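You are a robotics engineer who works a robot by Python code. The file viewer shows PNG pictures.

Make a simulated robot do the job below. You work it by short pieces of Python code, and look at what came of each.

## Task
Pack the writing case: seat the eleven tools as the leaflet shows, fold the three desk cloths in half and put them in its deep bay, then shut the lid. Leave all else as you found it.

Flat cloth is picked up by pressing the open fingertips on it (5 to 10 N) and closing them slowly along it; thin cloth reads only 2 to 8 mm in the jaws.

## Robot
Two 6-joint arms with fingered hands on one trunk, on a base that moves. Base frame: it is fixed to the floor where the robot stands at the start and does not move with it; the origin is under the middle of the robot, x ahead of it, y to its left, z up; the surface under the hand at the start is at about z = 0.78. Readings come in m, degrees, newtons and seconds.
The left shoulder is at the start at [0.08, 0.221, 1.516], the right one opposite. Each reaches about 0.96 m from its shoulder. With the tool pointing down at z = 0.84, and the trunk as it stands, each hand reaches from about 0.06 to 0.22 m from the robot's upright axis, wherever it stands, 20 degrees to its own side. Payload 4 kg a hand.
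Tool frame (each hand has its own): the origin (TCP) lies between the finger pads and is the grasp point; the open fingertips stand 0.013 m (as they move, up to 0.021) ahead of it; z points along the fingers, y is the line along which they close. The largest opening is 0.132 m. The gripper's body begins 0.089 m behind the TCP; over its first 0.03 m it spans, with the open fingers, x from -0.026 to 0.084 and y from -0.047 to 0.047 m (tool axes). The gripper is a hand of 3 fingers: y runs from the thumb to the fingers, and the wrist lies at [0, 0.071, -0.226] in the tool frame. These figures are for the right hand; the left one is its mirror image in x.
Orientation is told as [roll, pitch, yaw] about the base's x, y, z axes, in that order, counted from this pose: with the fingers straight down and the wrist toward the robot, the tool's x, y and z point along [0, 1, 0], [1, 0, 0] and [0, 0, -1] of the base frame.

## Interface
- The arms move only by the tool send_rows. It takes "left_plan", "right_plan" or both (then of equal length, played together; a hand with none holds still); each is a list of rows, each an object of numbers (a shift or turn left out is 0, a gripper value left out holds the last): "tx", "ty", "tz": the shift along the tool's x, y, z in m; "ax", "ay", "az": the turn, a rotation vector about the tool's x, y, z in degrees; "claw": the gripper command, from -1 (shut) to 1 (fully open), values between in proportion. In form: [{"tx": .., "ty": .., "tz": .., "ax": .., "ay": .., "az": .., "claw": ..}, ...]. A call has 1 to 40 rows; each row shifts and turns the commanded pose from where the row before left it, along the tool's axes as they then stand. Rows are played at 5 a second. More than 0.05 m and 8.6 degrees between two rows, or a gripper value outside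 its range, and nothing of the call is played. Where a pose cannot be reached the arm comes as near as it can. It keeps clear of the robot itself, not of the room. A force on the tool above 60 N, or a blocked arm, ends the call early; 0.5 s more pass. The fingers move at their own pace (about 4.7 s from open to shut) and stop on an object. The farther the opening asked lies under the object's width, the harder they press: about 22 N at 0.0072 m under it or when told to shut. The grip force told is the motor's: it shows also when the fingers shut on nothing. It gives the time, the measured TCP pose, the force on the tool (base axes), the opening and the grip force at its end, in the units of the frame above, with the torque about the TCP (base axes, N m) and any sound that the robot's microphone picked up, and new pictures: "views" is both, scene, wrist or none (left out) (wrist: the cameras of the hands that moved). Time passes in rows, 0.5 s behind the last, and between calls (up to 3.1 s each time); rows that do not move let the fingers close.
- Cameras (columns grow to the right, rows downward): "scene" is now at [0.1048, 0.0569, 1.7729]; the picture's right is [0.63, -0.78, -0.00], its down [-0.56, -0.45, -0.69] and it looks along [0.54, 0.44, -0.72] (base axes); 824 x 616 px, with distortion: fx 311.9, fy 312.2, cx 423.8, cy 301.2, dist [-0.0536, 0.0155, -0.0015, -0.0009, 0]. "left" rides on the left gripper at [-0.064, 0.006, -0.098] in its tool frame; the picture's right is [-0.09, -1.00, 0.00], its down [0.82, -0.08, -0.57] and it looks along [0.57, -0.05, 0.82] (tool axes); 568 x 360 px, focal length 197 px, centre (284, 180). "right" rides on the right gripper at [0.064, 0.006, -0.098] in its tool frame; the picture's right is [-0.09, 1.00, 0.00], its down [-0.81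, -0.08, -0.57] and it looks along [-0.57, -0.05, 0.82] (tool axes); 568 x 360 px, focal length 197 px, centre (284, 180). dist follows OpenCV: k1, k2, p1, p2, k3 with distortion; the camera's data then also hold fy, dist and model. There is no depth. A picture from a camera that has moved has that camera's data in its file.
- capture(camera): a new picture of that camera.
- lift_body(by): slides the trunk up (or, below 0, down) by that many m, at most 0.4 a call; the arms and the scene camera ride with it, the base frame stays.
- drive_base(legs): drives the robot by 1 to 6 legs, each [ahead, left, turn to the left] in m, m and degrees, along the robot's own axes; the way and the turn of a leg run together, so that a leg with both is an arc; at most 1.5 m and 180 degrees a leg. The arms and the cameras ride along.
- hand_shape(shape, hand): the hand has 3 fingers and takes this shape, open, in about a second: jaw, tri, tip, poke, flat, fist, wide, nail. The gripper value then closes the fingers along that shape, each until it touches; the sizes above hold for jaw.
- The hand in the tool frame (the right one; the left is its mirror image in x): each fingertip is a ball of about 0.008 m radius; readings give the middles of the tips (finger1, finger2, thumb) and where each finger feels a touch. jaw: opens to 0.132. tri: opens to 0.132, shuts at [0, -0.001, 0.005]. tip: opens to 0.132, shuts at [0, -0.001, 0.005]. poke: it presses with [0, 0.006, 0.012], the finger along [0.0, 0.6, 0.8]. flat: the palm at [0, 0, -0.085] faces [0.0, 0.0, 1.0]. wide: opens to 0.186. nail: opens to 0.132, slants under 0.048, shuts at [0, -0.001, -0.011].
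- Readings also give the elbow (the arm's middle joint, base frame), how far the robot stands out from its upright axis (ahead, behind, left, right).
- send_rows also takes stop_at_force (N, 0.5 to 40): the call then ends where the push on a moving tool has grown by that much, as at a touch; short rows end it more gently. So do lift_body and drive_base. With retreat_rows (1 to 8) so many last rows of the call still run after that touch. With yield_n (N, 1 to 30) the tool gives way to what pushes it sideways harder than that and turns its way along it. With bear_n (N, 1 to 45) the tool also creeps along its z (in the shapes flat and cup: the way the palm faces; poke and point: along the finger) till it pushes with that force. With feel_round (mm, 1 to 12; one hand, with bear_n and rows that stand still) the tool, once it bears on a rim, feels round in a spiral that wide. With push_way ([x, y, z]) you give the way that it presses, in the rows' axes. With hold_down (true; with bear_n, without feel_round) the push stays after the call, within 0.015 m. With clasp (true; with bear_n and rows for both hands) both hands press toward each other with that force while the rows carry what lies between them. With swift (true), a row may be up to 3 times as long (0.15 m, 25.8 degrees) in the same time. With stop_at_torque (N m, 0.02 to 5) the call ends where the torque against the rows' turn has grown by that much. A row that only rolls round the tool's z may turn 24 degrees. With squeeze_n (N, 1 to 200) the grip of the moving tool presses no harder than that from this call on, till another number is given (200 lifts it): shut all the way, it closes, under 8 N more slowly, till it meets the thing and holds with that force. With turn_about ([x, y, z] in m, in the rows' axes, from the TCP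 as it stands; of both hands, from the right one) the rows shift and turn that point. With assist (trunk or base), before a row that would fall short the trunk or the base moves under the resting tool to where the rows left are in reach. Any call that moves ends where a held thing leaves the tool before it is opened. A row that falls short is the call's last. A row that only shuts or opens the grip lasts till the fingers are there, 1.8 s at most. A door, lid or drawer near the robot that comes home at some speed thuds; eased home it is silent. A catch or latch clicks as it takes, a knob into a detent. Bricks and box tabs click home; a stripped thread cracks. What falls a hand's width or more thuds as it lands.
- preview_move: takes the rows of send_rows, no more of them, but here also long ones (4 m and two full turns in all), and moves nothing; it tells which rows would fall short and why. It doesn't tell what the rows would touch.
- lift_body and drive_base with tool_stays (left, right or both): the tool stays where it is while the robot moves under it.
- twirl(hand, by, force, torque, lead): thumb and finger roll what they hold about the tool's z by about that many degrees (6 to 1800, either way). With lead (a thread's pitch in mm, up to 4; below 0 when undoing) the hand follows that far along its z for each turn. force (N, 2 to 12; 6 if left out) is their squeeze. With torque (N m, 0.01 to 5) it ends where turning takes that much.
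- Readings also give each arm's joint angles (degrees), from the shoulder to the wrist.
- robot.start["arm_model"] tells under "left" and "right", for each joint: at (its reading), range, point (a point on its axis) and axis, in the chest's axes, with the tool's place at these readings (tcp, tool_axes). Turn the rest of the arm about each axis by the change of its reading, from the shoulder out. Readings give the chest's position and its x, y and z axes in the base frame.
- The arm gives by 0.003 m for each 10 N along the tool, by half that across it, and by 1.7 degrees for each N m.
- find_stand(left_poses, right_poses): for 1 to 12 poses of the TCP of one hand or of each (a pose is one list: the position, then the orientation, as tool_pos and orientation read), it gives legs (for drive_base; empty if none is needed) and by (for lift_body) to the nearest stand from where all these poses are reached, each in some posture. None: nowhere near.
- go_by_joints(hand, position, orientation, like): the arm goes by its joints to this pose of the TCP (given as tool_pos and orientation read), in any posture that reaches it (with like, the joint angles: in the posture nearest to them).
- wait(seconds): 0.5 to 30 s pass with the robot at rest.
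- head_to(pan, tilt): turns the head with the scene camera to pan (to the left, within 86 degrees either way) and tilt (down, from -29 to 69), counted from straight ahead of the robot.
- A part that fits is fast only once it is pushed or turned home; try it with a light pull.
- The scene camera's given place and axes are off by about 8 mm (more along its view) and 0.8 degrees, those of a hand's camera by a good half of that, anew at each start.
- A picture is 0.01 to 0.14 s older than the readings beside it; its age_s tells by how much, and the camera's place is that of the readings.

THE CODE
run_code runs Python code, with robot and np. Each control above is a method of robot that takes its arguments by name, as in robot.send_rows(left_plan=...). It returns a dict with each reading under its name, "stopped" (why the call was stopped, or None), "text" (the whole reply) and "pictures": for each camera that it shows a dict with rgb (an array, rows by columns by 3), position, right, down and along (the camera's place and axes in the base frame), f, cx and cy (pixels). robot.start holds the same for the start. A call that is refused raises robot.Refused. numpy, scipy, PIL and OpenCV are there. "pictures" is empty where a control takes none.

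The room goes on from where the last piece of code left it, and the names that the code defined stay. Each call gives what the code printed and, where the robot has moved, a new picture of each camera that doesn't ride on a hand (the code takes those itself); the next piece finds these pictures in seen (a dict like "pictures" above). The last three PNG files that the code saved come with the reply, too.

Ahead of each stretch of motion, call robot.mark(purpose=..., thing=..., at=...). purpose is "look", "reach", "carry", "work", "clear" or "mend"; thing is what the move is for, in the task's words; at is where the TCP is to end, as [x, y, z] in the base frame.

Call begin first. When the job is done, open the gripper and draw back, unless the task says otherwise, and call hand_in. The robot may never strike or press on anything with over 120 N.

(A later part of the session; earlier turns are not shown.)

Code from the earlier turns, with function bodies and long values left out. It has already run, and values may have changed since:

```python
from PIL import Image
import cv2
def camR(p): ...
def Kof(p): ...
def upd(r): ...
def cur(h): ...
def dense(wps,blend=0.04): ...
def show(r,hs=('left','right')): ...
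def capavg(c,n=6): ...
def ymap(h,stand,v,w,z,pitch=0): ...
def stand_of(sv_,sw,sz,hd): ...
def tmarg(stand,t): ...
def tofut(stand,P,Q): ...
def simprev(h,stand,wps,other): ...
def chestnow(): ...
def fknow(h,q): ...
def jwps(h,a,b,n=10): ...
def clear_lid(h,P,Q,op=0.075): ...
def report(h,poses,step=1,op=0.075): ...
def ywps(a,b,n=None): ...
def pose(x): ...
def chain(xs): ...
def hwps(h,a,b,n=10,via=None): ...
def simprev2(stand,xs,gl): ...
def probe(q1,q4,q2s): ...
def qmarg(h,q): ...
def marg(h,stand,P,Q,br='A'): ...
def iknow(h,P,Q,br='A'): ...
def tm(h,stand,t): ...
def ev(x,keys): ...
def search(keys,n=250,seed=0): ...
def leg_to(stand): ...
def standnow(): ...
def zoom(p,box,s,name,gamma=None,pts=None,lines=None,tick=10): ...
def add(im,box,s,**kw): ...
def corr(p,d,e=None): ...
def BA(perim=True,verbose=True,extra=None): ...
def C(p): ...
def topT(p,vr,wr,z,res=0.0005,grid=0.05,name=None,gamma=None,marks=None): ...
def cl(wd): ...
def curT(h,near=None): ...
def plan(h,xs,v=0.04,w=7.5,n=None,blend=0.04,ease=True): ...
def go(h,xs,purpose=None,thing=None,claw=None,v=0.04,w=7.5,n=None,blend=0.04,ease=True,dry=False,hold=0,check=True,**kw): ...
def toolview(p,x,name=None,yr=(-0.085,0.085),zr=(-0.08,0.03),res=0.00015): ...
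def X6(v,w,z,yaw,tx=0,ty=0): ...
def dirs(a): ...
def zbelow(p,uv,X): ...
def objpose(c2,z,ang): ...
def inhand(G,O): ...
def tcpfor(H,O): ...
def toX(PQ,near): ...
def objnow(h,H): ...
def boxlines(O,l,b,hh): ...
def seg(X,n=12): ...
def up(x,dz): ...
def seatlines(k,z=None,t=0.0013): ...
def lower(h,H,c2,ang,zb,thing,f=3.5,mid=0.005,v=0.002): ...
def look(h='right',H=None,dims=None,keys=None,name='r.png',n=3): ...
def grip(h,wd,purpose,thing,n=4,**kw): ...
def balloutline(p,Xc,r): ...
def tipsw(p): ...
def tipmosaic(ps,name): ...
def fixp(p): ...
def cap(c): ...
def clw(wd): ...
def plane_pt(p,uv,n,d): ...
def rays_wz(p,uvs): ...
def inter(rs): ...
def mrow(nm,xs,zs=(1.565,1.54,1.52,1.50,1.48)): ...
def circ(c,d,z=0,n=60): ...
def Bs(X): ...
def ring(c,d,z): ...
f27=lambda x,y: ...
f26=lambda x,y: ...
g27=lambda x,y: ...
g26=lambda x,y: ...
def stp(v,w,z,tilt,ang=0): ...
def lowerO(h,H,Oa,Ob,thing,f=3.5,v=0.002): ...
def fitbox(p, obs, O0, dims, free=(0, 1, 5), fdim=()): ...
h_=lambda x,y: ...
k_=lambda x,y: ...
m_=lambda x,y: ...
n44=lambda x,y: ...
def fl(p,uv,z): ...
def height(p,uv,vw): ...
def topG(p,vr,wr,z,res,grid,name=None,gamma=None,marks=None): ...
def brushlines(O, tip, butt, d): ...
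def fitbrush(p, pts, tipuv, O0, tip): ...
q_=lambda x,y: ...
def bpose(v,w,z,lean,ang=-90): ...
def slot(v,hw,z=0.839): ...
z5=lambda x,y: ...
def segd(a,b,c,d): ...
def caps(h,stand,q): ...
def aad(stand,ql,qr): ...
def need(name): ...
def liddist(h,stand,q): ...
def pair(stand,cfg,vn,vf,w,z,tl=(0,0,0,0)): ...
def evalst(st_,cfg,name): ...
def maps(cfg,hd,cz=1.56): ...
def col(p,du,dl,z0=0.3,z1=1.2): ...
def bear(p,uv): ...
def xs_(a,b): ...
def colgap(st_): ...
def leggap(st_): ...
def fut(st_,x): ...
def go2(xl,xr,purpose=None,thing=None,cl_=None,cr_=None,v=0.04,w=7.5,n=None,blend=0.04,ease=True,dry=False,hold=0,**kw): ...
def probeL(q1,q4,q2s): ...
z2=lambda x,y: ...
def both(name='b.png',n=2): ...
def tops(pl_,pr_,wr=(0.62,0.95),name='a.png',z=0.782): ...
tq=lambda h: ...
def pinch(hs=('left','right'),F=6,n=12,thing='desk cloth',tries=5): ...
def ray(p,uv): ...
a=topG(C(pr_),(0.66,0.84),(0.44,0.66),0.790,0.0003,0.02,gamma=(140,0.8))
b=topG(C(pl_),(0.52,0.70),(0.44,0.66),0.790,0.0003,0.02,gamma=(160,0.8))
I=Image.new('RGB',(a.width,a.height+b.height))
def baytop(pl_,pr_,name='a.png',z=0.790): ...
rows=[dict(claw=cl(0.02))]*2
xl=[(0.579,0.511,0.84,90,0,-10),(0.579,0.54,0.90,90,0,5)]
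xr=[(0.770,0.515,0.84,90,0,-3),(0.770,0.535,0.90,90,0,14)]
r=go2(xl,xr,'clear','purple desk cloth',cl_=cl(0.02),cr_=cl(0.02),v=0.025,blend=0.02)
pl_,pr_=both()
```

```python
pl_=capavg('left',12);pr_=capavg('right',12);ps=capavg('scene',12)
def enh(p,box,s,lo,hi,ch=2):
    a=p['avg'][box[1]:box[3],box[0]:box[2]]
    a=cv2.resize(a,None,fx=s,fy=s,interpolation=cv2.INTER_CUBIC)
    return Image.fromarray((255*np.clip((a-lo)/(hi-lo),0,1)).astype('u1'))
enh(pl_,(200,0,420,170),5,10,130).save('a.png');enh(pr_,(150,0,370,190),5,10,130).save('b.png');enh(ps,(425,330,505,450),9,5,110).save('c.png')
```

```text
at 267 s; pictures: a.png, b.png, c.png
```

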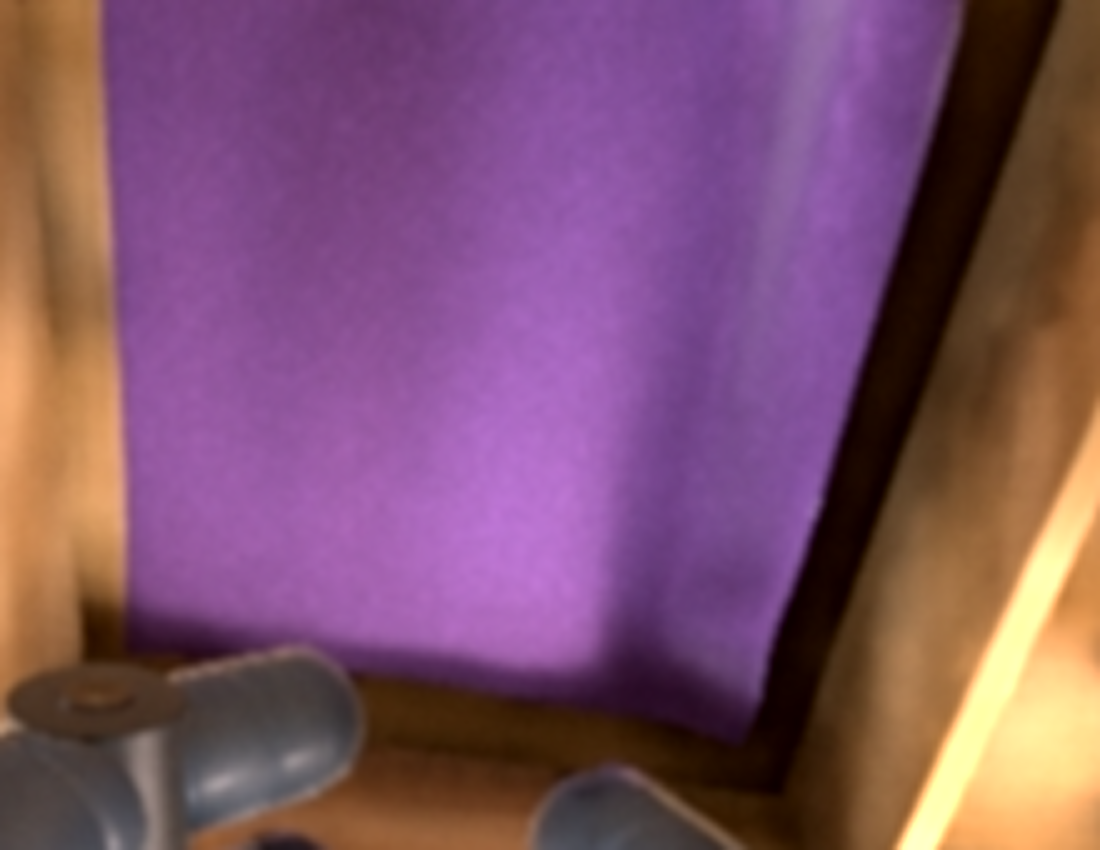

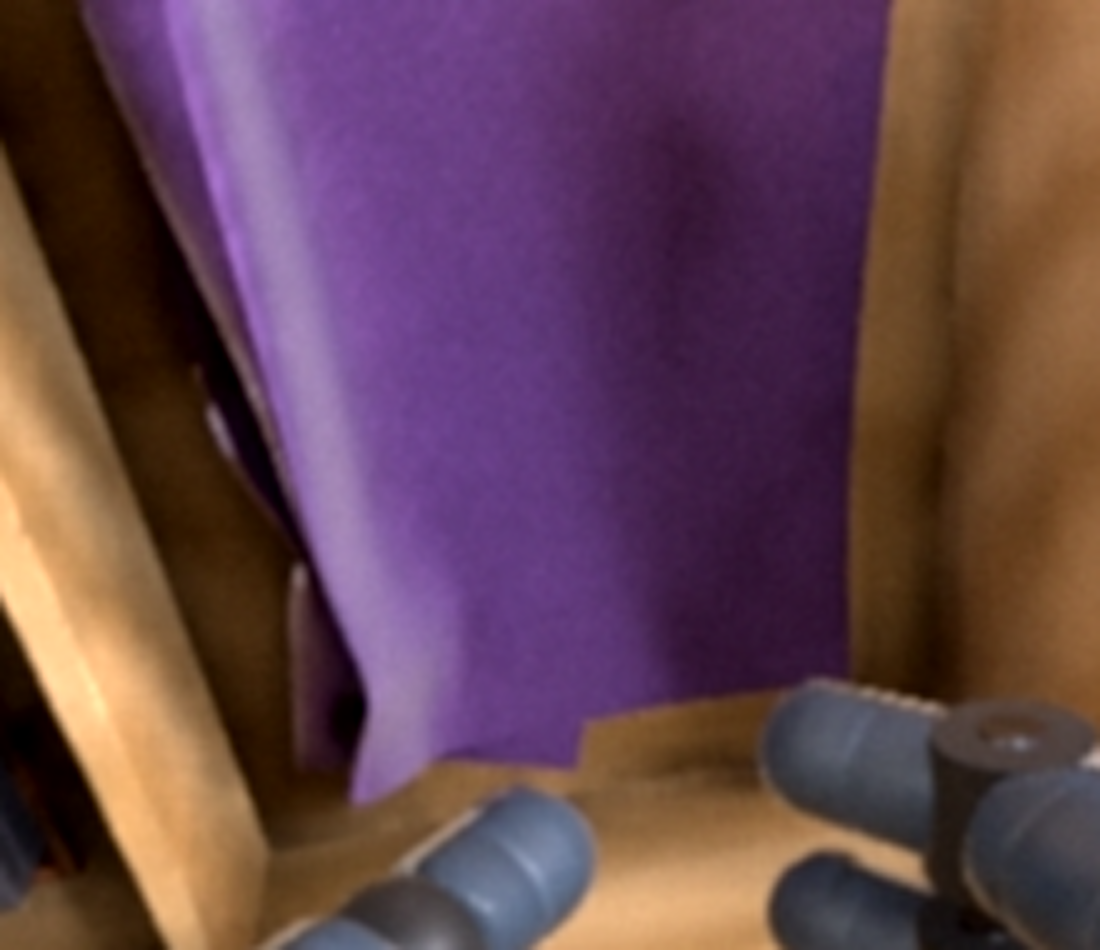

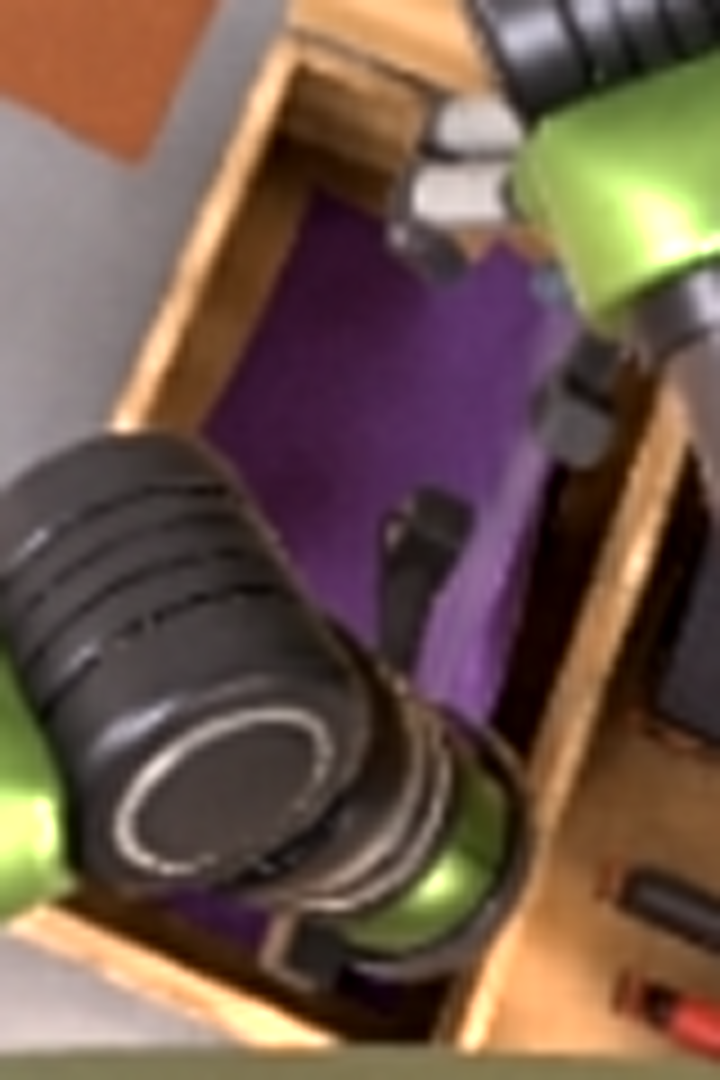

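```python
robot.mark(purpose='mend',thing='purple desk cloth',at=[float(x) for x in cur('right')[0]])
r=upd(robot.hand_shape(shape='poke',hand='right'));show(r,('right',));print(r['right_fingertips'])
pr_=capavg('right',4);pl_=capavg('left',2);ps=capavg('scene',4)
zoom(pr_,(0,0,568,360),2,'b.png',gamma=(200,0.8));zoom(ps,(440,290,540,390),9,'a.png',gamma=(200,0.8))
```

```text
t=268.4 stopped=None
  right [0.7702 0.5347 0.9001] ori(tab) [  0.  -14.1  90. ] F [ 0.2 -0.9 -0.3] w 0.0 g 0.2 q [-9.2, -21.3, 0.0, 108.4, -20.6, -102.9, -53.5]
[[0.0118, 0.0127, -0.0212], [-0.0118, 0.0133, -0.0209], [0.0008, 0.0261, -0.0131]]
at 268 s; pictures: scene, b.png, a.png
```

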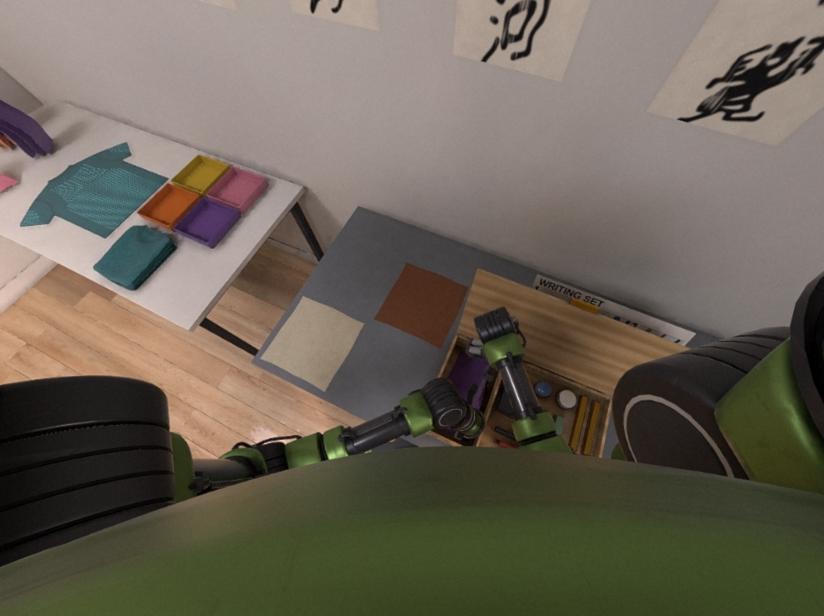

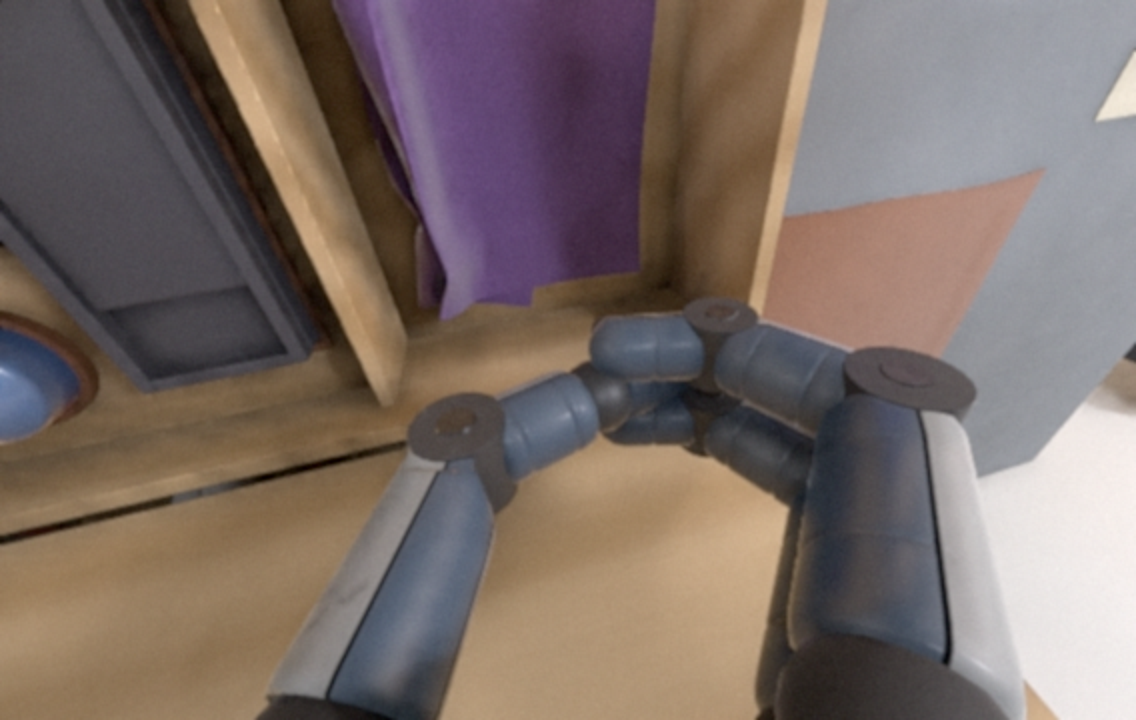

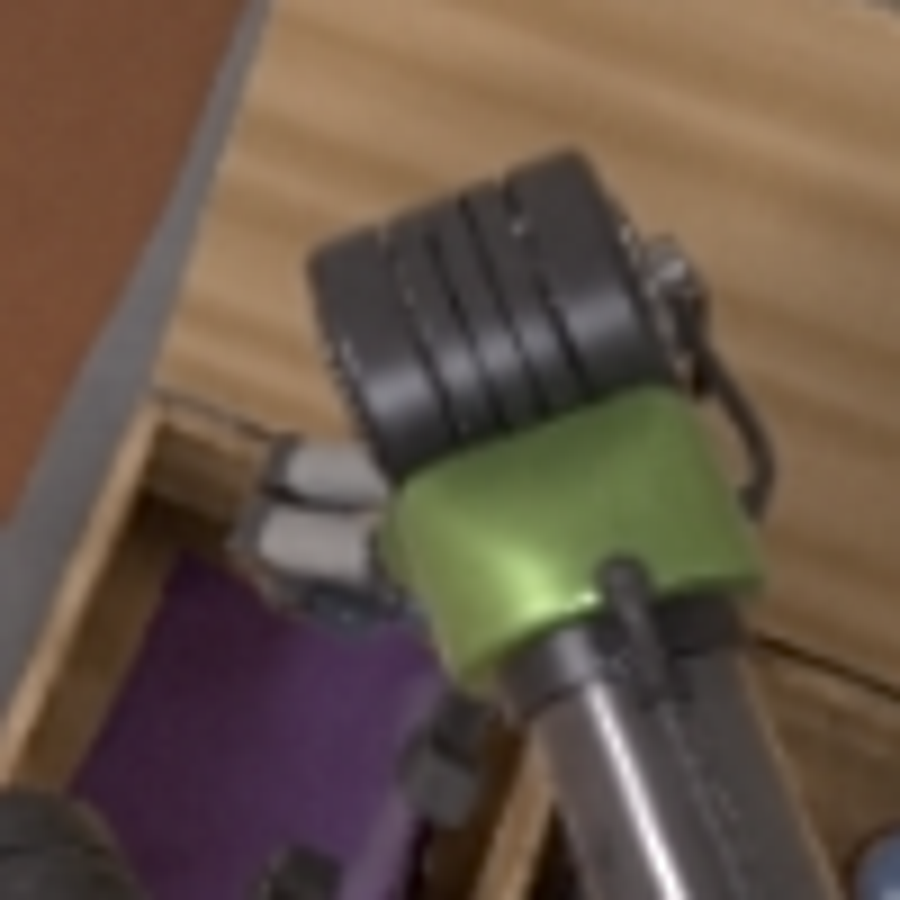

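```python
print(r['text']);print(robot.preview_move(right_plan=[dict(tz=0.0)])['text'])
```

```text
clock: 268.4
left_tool_pos: [0.3256, 0.7216, 0.9003]
left_orientation: [0.2, -4.8, 112.6]
left_wrist_force: [0.1, -0.1, -0.2]
left_wrist_torque: [0.03, -0.02, -0.02]
left_gripper_width: 0.0191
left_grasp_force: 0.1
left_shape: jaw
left_fingertips: [[-0.0124, 0.0177, 0.0048], [0.0125, 0.0187, 0.0048], [-0.001, -0.0193, 0.0045]]
left_joint angles: [-71.7, -13.9, 0.0, 101.7, 28.0, -65.3, 125.7]
left_elbow: [-0.015, 0.885, 1.182]
right_tool_pos: [0.5042, 0.7905, 0.9001]
right_orientation: [0.0, -14.1, 112.7]
right_wrist_force: [0.5, -0.8, -0.3]
right_wrist_torque: [0.15, 0.07, 0.0]
right_gripper_width: 0.0
right_grasp_force: 0.2
right_shape: poke
right_fingertips: [[0.0118, 0.0127, -0.0212], [-0.0118, 0.0133, -0.0209], [0.0008, 0.0261, -0.0131]]
right_joint angles: [-9.2, -21.3, 0.0, 108.4, -20.6, -102.9, -53.5]
right_elbow: [0.334, 0.506, 1.192]
trunk travel left (down, up): [-0.808, 0.032]
robot x, y, heading: [0.1599, 0.6677, 51.8]
stands out: [0.37, 0.29, 0.34, 0.3]
chest position: [0.1606, 0.6679, 1.555]
chest axes: [[0.6176, 0.7865, -0.0006], [-0.7865, 0.6176, 0.0004], [0.0007, 0.0003, 1.0]]
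head pan, tilt: [-4.9, 64.0]
every row is in reach
right fingertips at the last pose, as now bent (base frame): [[0.49, 0.793, 0.923], [0.512, 0.803, 0.923], [0.496, 0.811, 0.918]]
at 268 s; pictures: scene
```

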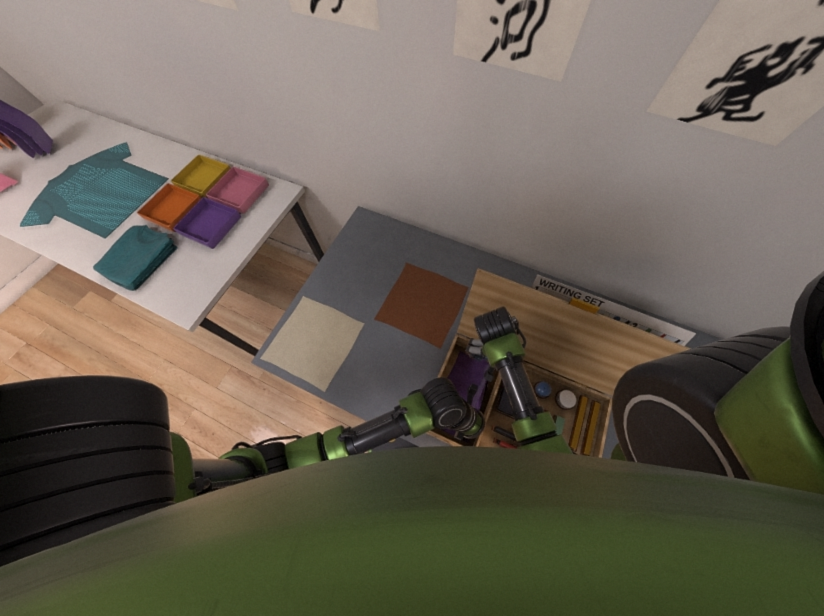

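```python
ps=capavg('scene',6)
topG(C(ps),(0.46,1.10),(0.40,1.22),0.781,0.0008,0.05,'a.png')
st_=standnow()
for x in [(0.803,0.529,0.803,90,-30,0),(0.803,0.56,0.803,90,-30,15),(0.803,0.585,0.803,90,-30,33),(0.803,0.585,0.803,120,-30,15),(0.803,0.529,0.803,120,-30,0),(0.79,0.53,0.89,90,-30,5)]:
    m,q=marg('right',st_,*pose(x));print(x,round(m),None if q is None else np.round(q))
for x in [(0.817,0.784,0.795,90,0,1),(0.817,0.784,0.85,90,0,1),(0.70,0.784,0.80,90,0,1),(0.545,0.784,0.80,90,0,1),(0.60,0.70,0.91,90,0,5)]:
    m,q=marg('left',st_,*pose(x));print(x,round(m),None if q is None else np.round(q))
for z in (0.95,0.97,0.99):
  for w_ in (0.72,0.66,0.61):
    print(z,w_,[(ro,round(marg('right',st_,*pose((0.77,w_,z,90,0,ro)))[0]),round(marg('left',st_,*pose((0.58,w_,z,90,0,ro)))[0])) for ro in (20,30,40)])
```

```text
(0.803, 0.529, 0.803, 90, -30, 0) 22 [-32. -17.   0.  81. -40. -93.  -9.]
(0.803, 0.56, 0.803, 90, -30, 15) 39 [-29. -21.   0.  85. -38. -76. -12.]
(0.803, 0.585, 0.803, 90, -30, 33) 41 [-18. -25.   0.  86. -35. -51. -21.]
(0.803, 0.585, 0.803, 120, -30, 15) 40 [-39. -19.   0.  80. -55. -75. -22.]
(0.803, 0.529, 0.803, 120, -30, 0) 26 [-38. -18.   0.  78. -55. -89. -26.]
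(0.79, 0.53, 0.89, 90, -30, 5) 16 [-34. -26.   0. 104. -39. -99. -17.]
(0.817, 0.784, 0.795, 90, 0, 1) 17 [-22.  20.   0.  42.  41. -73.  66.]
(0.817, 0.784, 0.85, 90, 0, 1) 30 [-22.  14.   0.  61.  39. -84.  75.]
(0.7, 0.784, 0.8, 90, 0, 1) 34 [-19.  -2.   0.  72.  39. -81.  70.]
(0.545, 0.784, 0.8, 90, 0, 1) 31 [-10. -24.   0.  91.  37. -84.  62.]
(0.6, 0.7, 0.91, 90, 0, 5) 32 [-39. -22.   0. 110.  35. -83.  97.]
0.95 0.72 [(20, 1, 27), (30, 10, 25), (40, 21, 21)]
0.95 0.66 [(20, 2, 30), (30, 12, 25), (40, 23, 20)]
0.95 0.61 [(20, 5, 31), (30, 14, 25), (40, 24, 20)]
0.97 0.72 [(20, -3, 24), (30, 7, 22), (40, 18, 18)]
0.97 0.66 [(20, -1, 27), (30, 9, 22), (40, 19, 17)]
0.97 0.61 [(20, 1, 28), (30, 11, 22), (40, 21, 17)]
0.99 0.72 [(20, -6, 21), (30, 4, 18), (40, 15, 15)]
0.99 0.66 [(20, -4, 23), (30, 5, 19), (40, 16, 14)]
0.99 0.61 [(20, -2, 25), (30, 8, 19), (40, 17, 13)]
at 268 s; pictures: a.png
```

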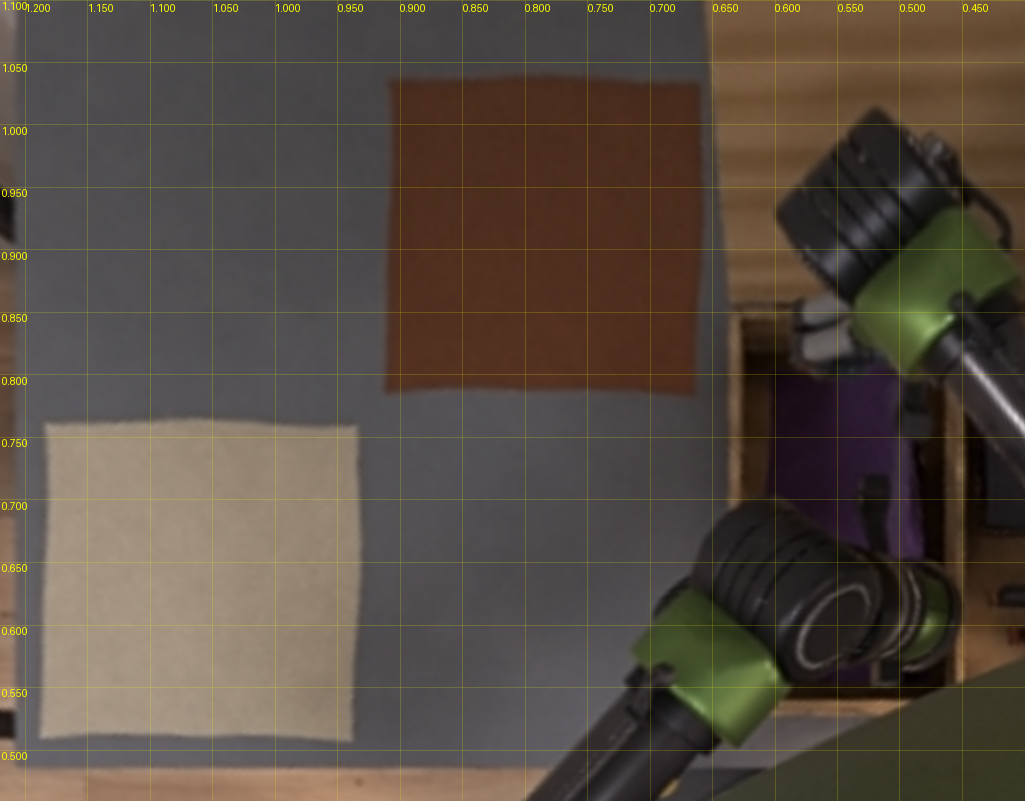

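```python
xl=[(0.60,0.66,0.905,90,0,4),(0.74,0.787,0.885,90,0,1),(0.817,0.787,0.835,90,0,1)]
xr=[(0.772,0.535,0.90,90,-4,12),(0.785,0.532,0.885,90,-30,5)]
pl,pr=go2(xl,xr,v=0.035,blend=0.04,dry=True)
```

```text
0 L [0.582 0.555 0.901] [90.  0.  5.] m37 | R [0.771 0.535 0.9  ] [90. -1. 14.] m13 aa 0.025 lid 0.048
1 L [0.586 0.583 0.902] [90.  0.  5.] m42 | R [0.772 0.535 0.9  ] [90. -3. 13.] m13 aa 0.036 lid 0.053
2 L [0.592 0.617 0.903] [90.  0.  4.] m40 | R [0.773 0.535 0.899] [90. -6. 12.] m14 aa 0.058 lid 0.054
3 L [0.6   0.651 0.904] [90.  0.  4.] m39 | R [0.774 0.534 0.898] [90. -8. 11.] m14 aa 0.059 lid 0.055
4 L [0.62  0.678 0.902] [90.  0.  4.] m34 | R [0.775 0.534 0.896] [ 90. -11.  10.] m15 aa 0.055 lid 0.055
5 L [0.646 0.702 0.898] [90.  0.  3.] m31 | R [0.777 0.534 0.894] [ 90. -14.   9.] m16 aa 0.054 lid 0.056
6 L [0.671 0.725 0.895] [90.  0.  2.] m28 | R [0.778 0.534 0.893] [ 90. -16.   9.] m16 aa 0.063 lid 0.056
7 L [0.697 0.748 0.891] [90.  0.  2.] m25 | R [0.779 0.533 0.892] [ 90. -19.   8.] m16 aa 0.080 lid 0.056
8 L [0.723 0.771 0.888] [90.  0.  1.] m23 | R [0.781 0.533 0.89 ] [ 90. -21.   7.] m16 aa 0.103 lid 0.057
9 L [0.751 0.786 0.877] [90.  0.  1.] m24 | R [0.782 0.533 0.888] [ 90. -24.   7.] m16 aa 0.124 lid 0.057
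10 L [0.781 0.787 0.859] [90.  0.  1.] m28 | R [0.783 0.532 0.887] [ 90. -27.   6.] m16 aa 0.137 lid 0.057
11 L [0.804 0.787 0.844] [90.  0.  1.] m31 | R [0.784 0.532 0.886] [ 90. -29.   5.] m16 aa 0.140 lid 0.057
12 L [0.817 0.787 0.835] [90.  0.  1.] m27 | R [0.785 0.532 0.885] [ 90. -30.   5.] m15 aa 0.135 lid 0.057
13 every row is in reach
left fingertips at the last pose, as now bent (base frame): [[0.455, 1.063, 0.831], [0.433, 1.054, 0.831], [0.458, 1.024, 0.831]]
right fingertips at the last pose, as now bent (base frame): [[0.495, 0.796, 0.898], [0.514, 0.804, 0.91], [0.502, 0.813, 0.898]]
at 268 s; pictures: scene
```

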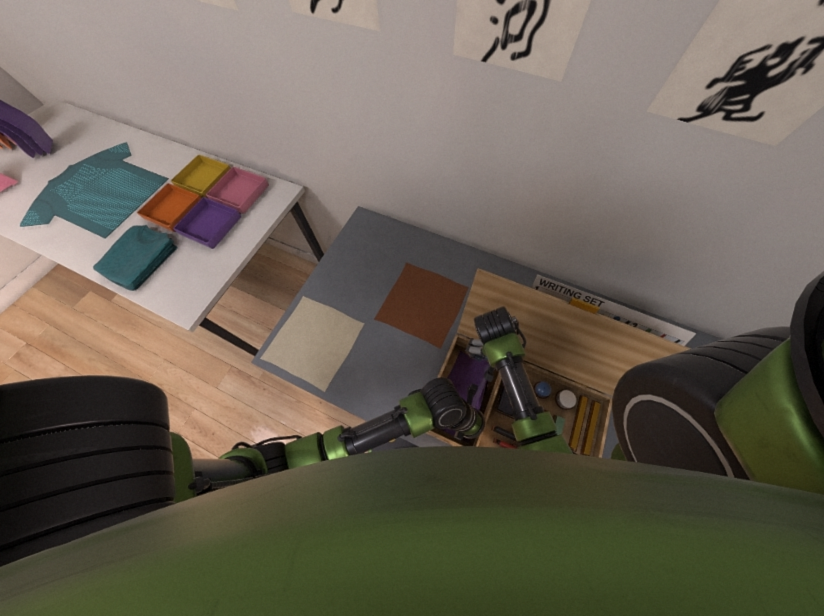

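```python
r=go2(xl,xr,'mend','purple desk cloth',cl_=cl(0.046),cr_=1.,v=0.035,blend=0.04)
print(r['left_fingertips'],r['right_fingertips'])
pr0=pr_;pr_=capavg('right',8);pl_=capavg('left',3);ps=capavg('scene',4)
zoom(pr_,(0,0,568,360),2,'b.png',gamma=(200,0.8));zoom(ps,(400,270,560,450),6,'a.png',gamma=(200,0.8))
```

```text
t=271.6 stopped=None
  left [0.8179 0.7871 0.8356] ori(tab) [-0.2 -1.1 89.8] F [-0.2 -0.1  0.2] w 0.0438 g 0.0 q [-20.7, 16.0, 0.0, 56.0, 38.9, -81.1, 71.8]
  right [0.7853 0.5319 0.8843] ori(tab) [-30.1  -4.4  92.5] F [-0.4 -0.7 -0.9] w 0.0 g 0.0 q [-35.5, -24.9, 0.0, 101.9, -38.7, -100.0, -14.5]
   > left joints allow a turn about the tool's z of: [260.0, -80.0]
   > right joints allow a turn about the tool's z of: [360.0, -250.0]
[[-0.012, 0.0303, 0.0056], [0.0121, 0.0307, 0.0052], [-0.0003, -0.0319, 0.0048]] [[0.0125, 0.0149, -0.0236], [-0.0118, 0.0143, -0.0236], [0.0005, 0.0254, -0.0167]]
at 272 s; pictures: scene, b.png, a.png
```

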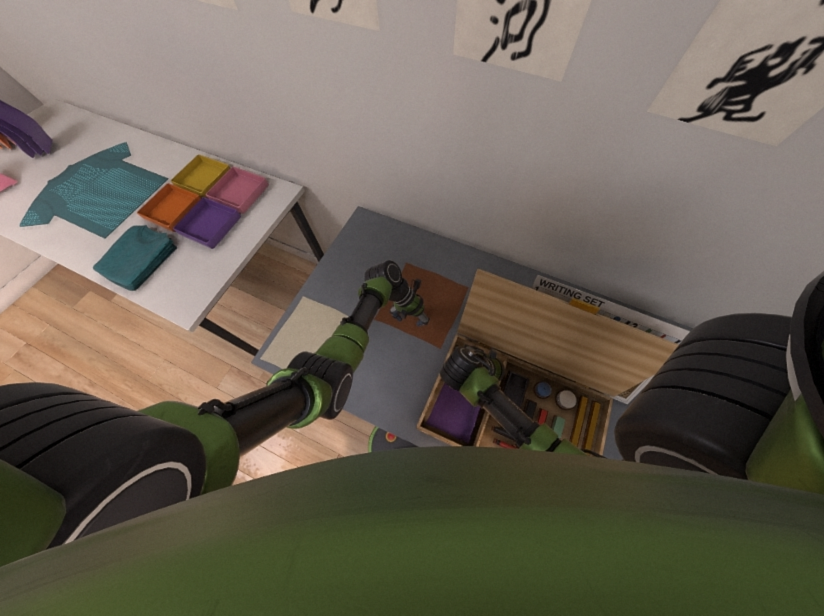

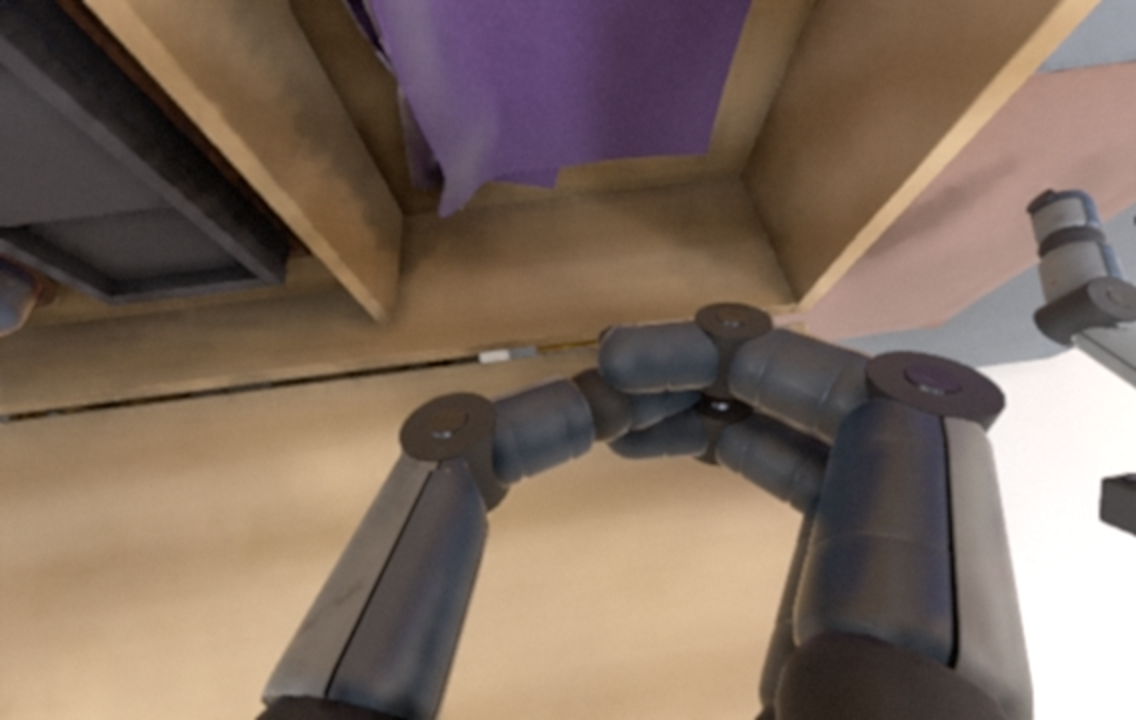

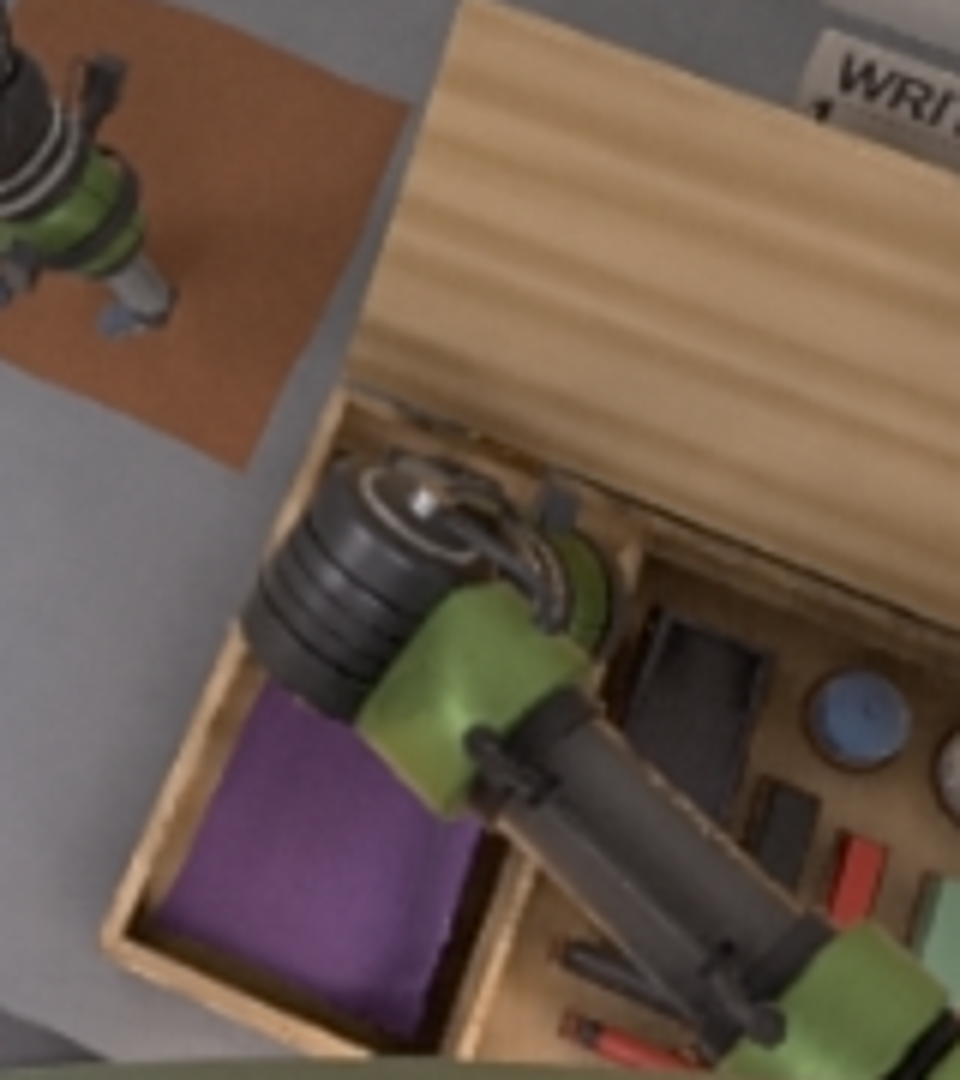

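```python
import re
def tipsnow(h):
    t=robot.preview_move(**{h+'_plan':[dict(tz=0.0)]})['text'];X=np.array(eval(t.split('(base frame): ')[1].split('\n')[0]))
    P,Q=cur(h);return ((X-P)@Q).round(4)
print(tipsnow('right'));pr_=capavg('right',4);zoom(pr_,(150,100,520,360),3,'b.png',gamma=(200,0.7));pl_=capavg('left',4);zoom(pl_,(0,0,568,360),2,'a.png',gamma=(220,0.8))
```

```text
[[ 0.0128  0.0156 -0.0242]
 [-0.0118  0.0153 -0.0239]
 [ 0.0001  0.0254 -0.0172]]
at 272 s; pictures: scene, b.png, a.png
```

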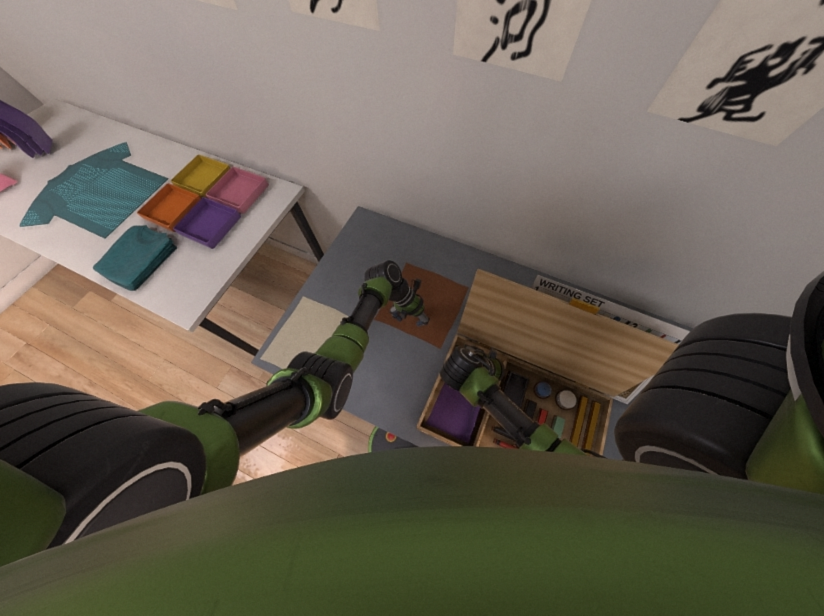

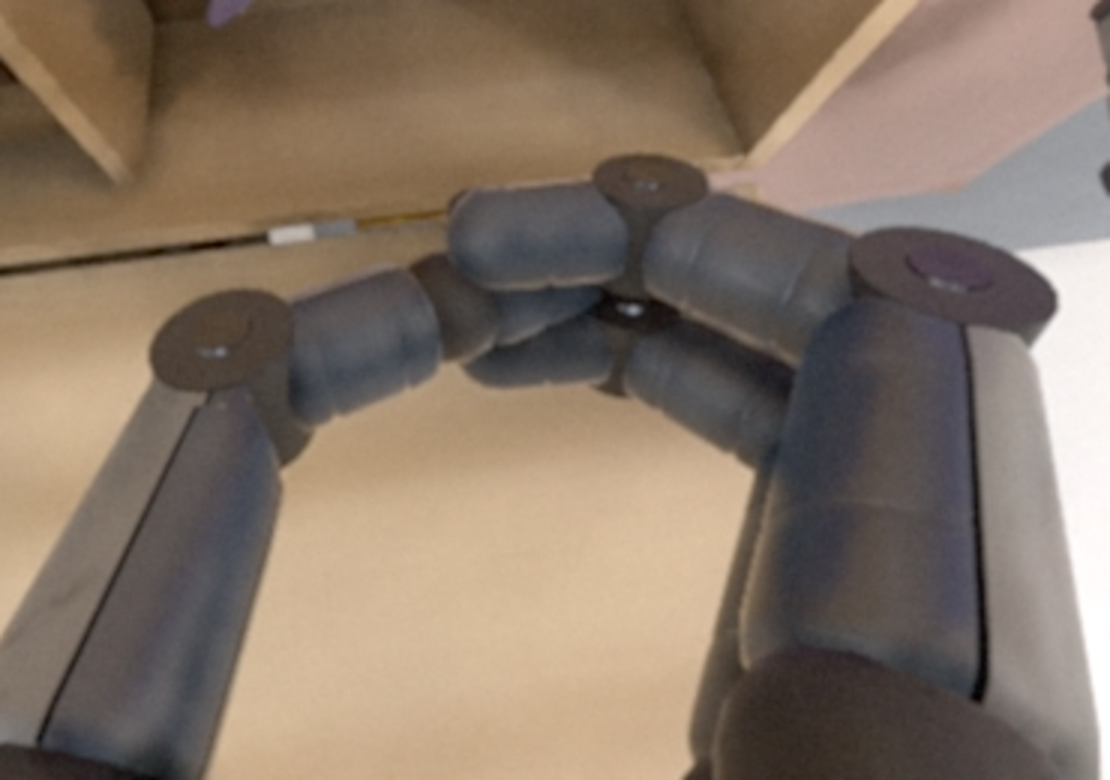

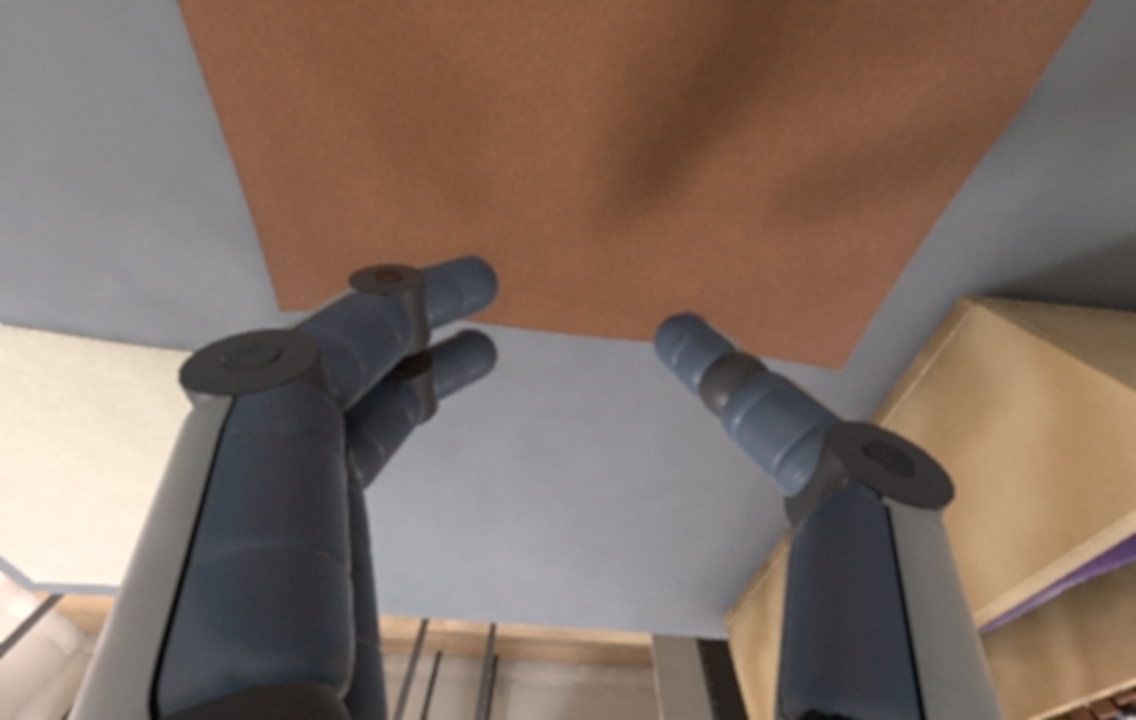

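```python
robot.mark(purpose='mend',thing='purple desk cloth',at=[float(x) for x in cur('right')[0]])
r=upd(robot.hand_shape(shape='jaw',hand='right'));show(r,('right',));print(r['right_fingertips'])
if r['right_gripper_width']>0.08:
    r=upd(robot.hand_shape(shape='poke',hand='right'));show(r,('right',));print(r['right_fingertips'])
pr_=capavg('right',8);zoom(pr_,(0,0,568,360),2,'b.png',gamma=(200,0.8))
```

```text
t=272.5 stopped=None
  right [0.785  0.5326 0.8848] ori(tab) [-30.1  -4.3  92.5] F [-0.2 -0.9 -0.7] w 0.1319 g 0.1 q [-35.6, -24.8, 0.0, 101.9, -38.7, -100.1, -14.6]
[[0.0114, 0.0727, 0.0056], [-0.0117, 0.0745, 0.0061], [-0.0002, -0.0744, 0.0054]]
t=274.1 stopped=None
  right [0.785  0.5326 0.8847] ori(tab) [-30.   -4.3  92.5] F [-0.3 -0.9 -0.6] w 0.0 g 0.1 q [-35.6, -24.8, 0.0, 101.9, -38.7, -100.1, -14.6]
[[0.0125, 0.014, -0.0207], [-0.0125, 0.0144, -0.0218], [-0.0005, 0.0252, -0.0147]]
at 274 s; pictures: scene, b.png
```

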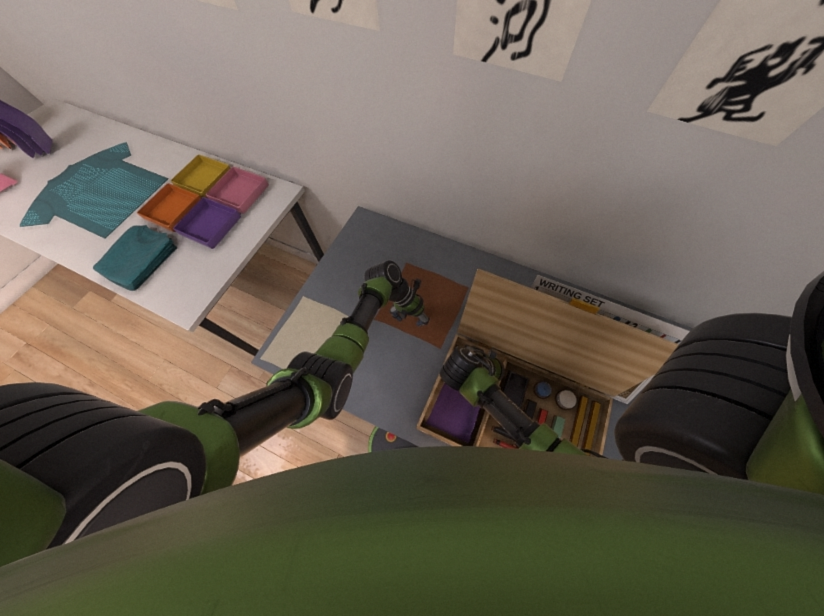

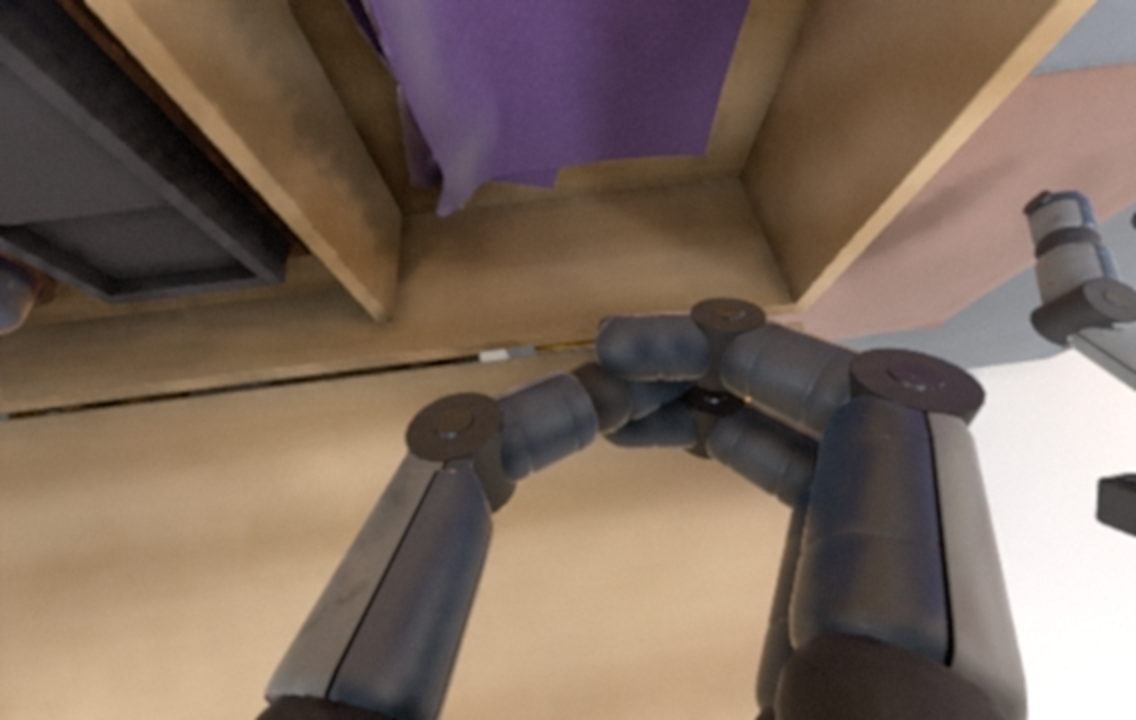

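```python
r=upd(robot.send_rows(right_plan=[dict(claw=-1.)]));show(r,('right',));print(r['right_fingertips']);print(tipsnow('right'))
pr_=capavg('right',4);zoom(pr_,(0,0,568,360),2,'b.png',gamma=(200,0.8))
```

```text
t=274.9 stopped=None
  right [0.7851 0.5326 0.8847] ori(tab) [-30.   -4.3  92.5] F [-0.1 -1.1 -0.5] w 0.0 g 0.0 q [-35.6, -24.8, 0.0, 101.9, -38.7, -100.1, -14.6]
   > left_mean force: [0.01, -0.21, 0.15]
   > right_mean force: [0.2, -0.92, -0.62]
   > right joints allow a turn about the tool's z of: [360.0, -250.0]
[[0.0118, 0.0165, -0.0228], [-0.012, 0.015, -0.0221], [-0.0004, 0.0245, -0.0172]]
[[ 0.0122  0.0168 -0.0233]
 [-0.0121  0.0155 -0.0233]
 [ 0.0002  0.0248 -0.0168]]
at 275 s; pictures: scene, b.png
```

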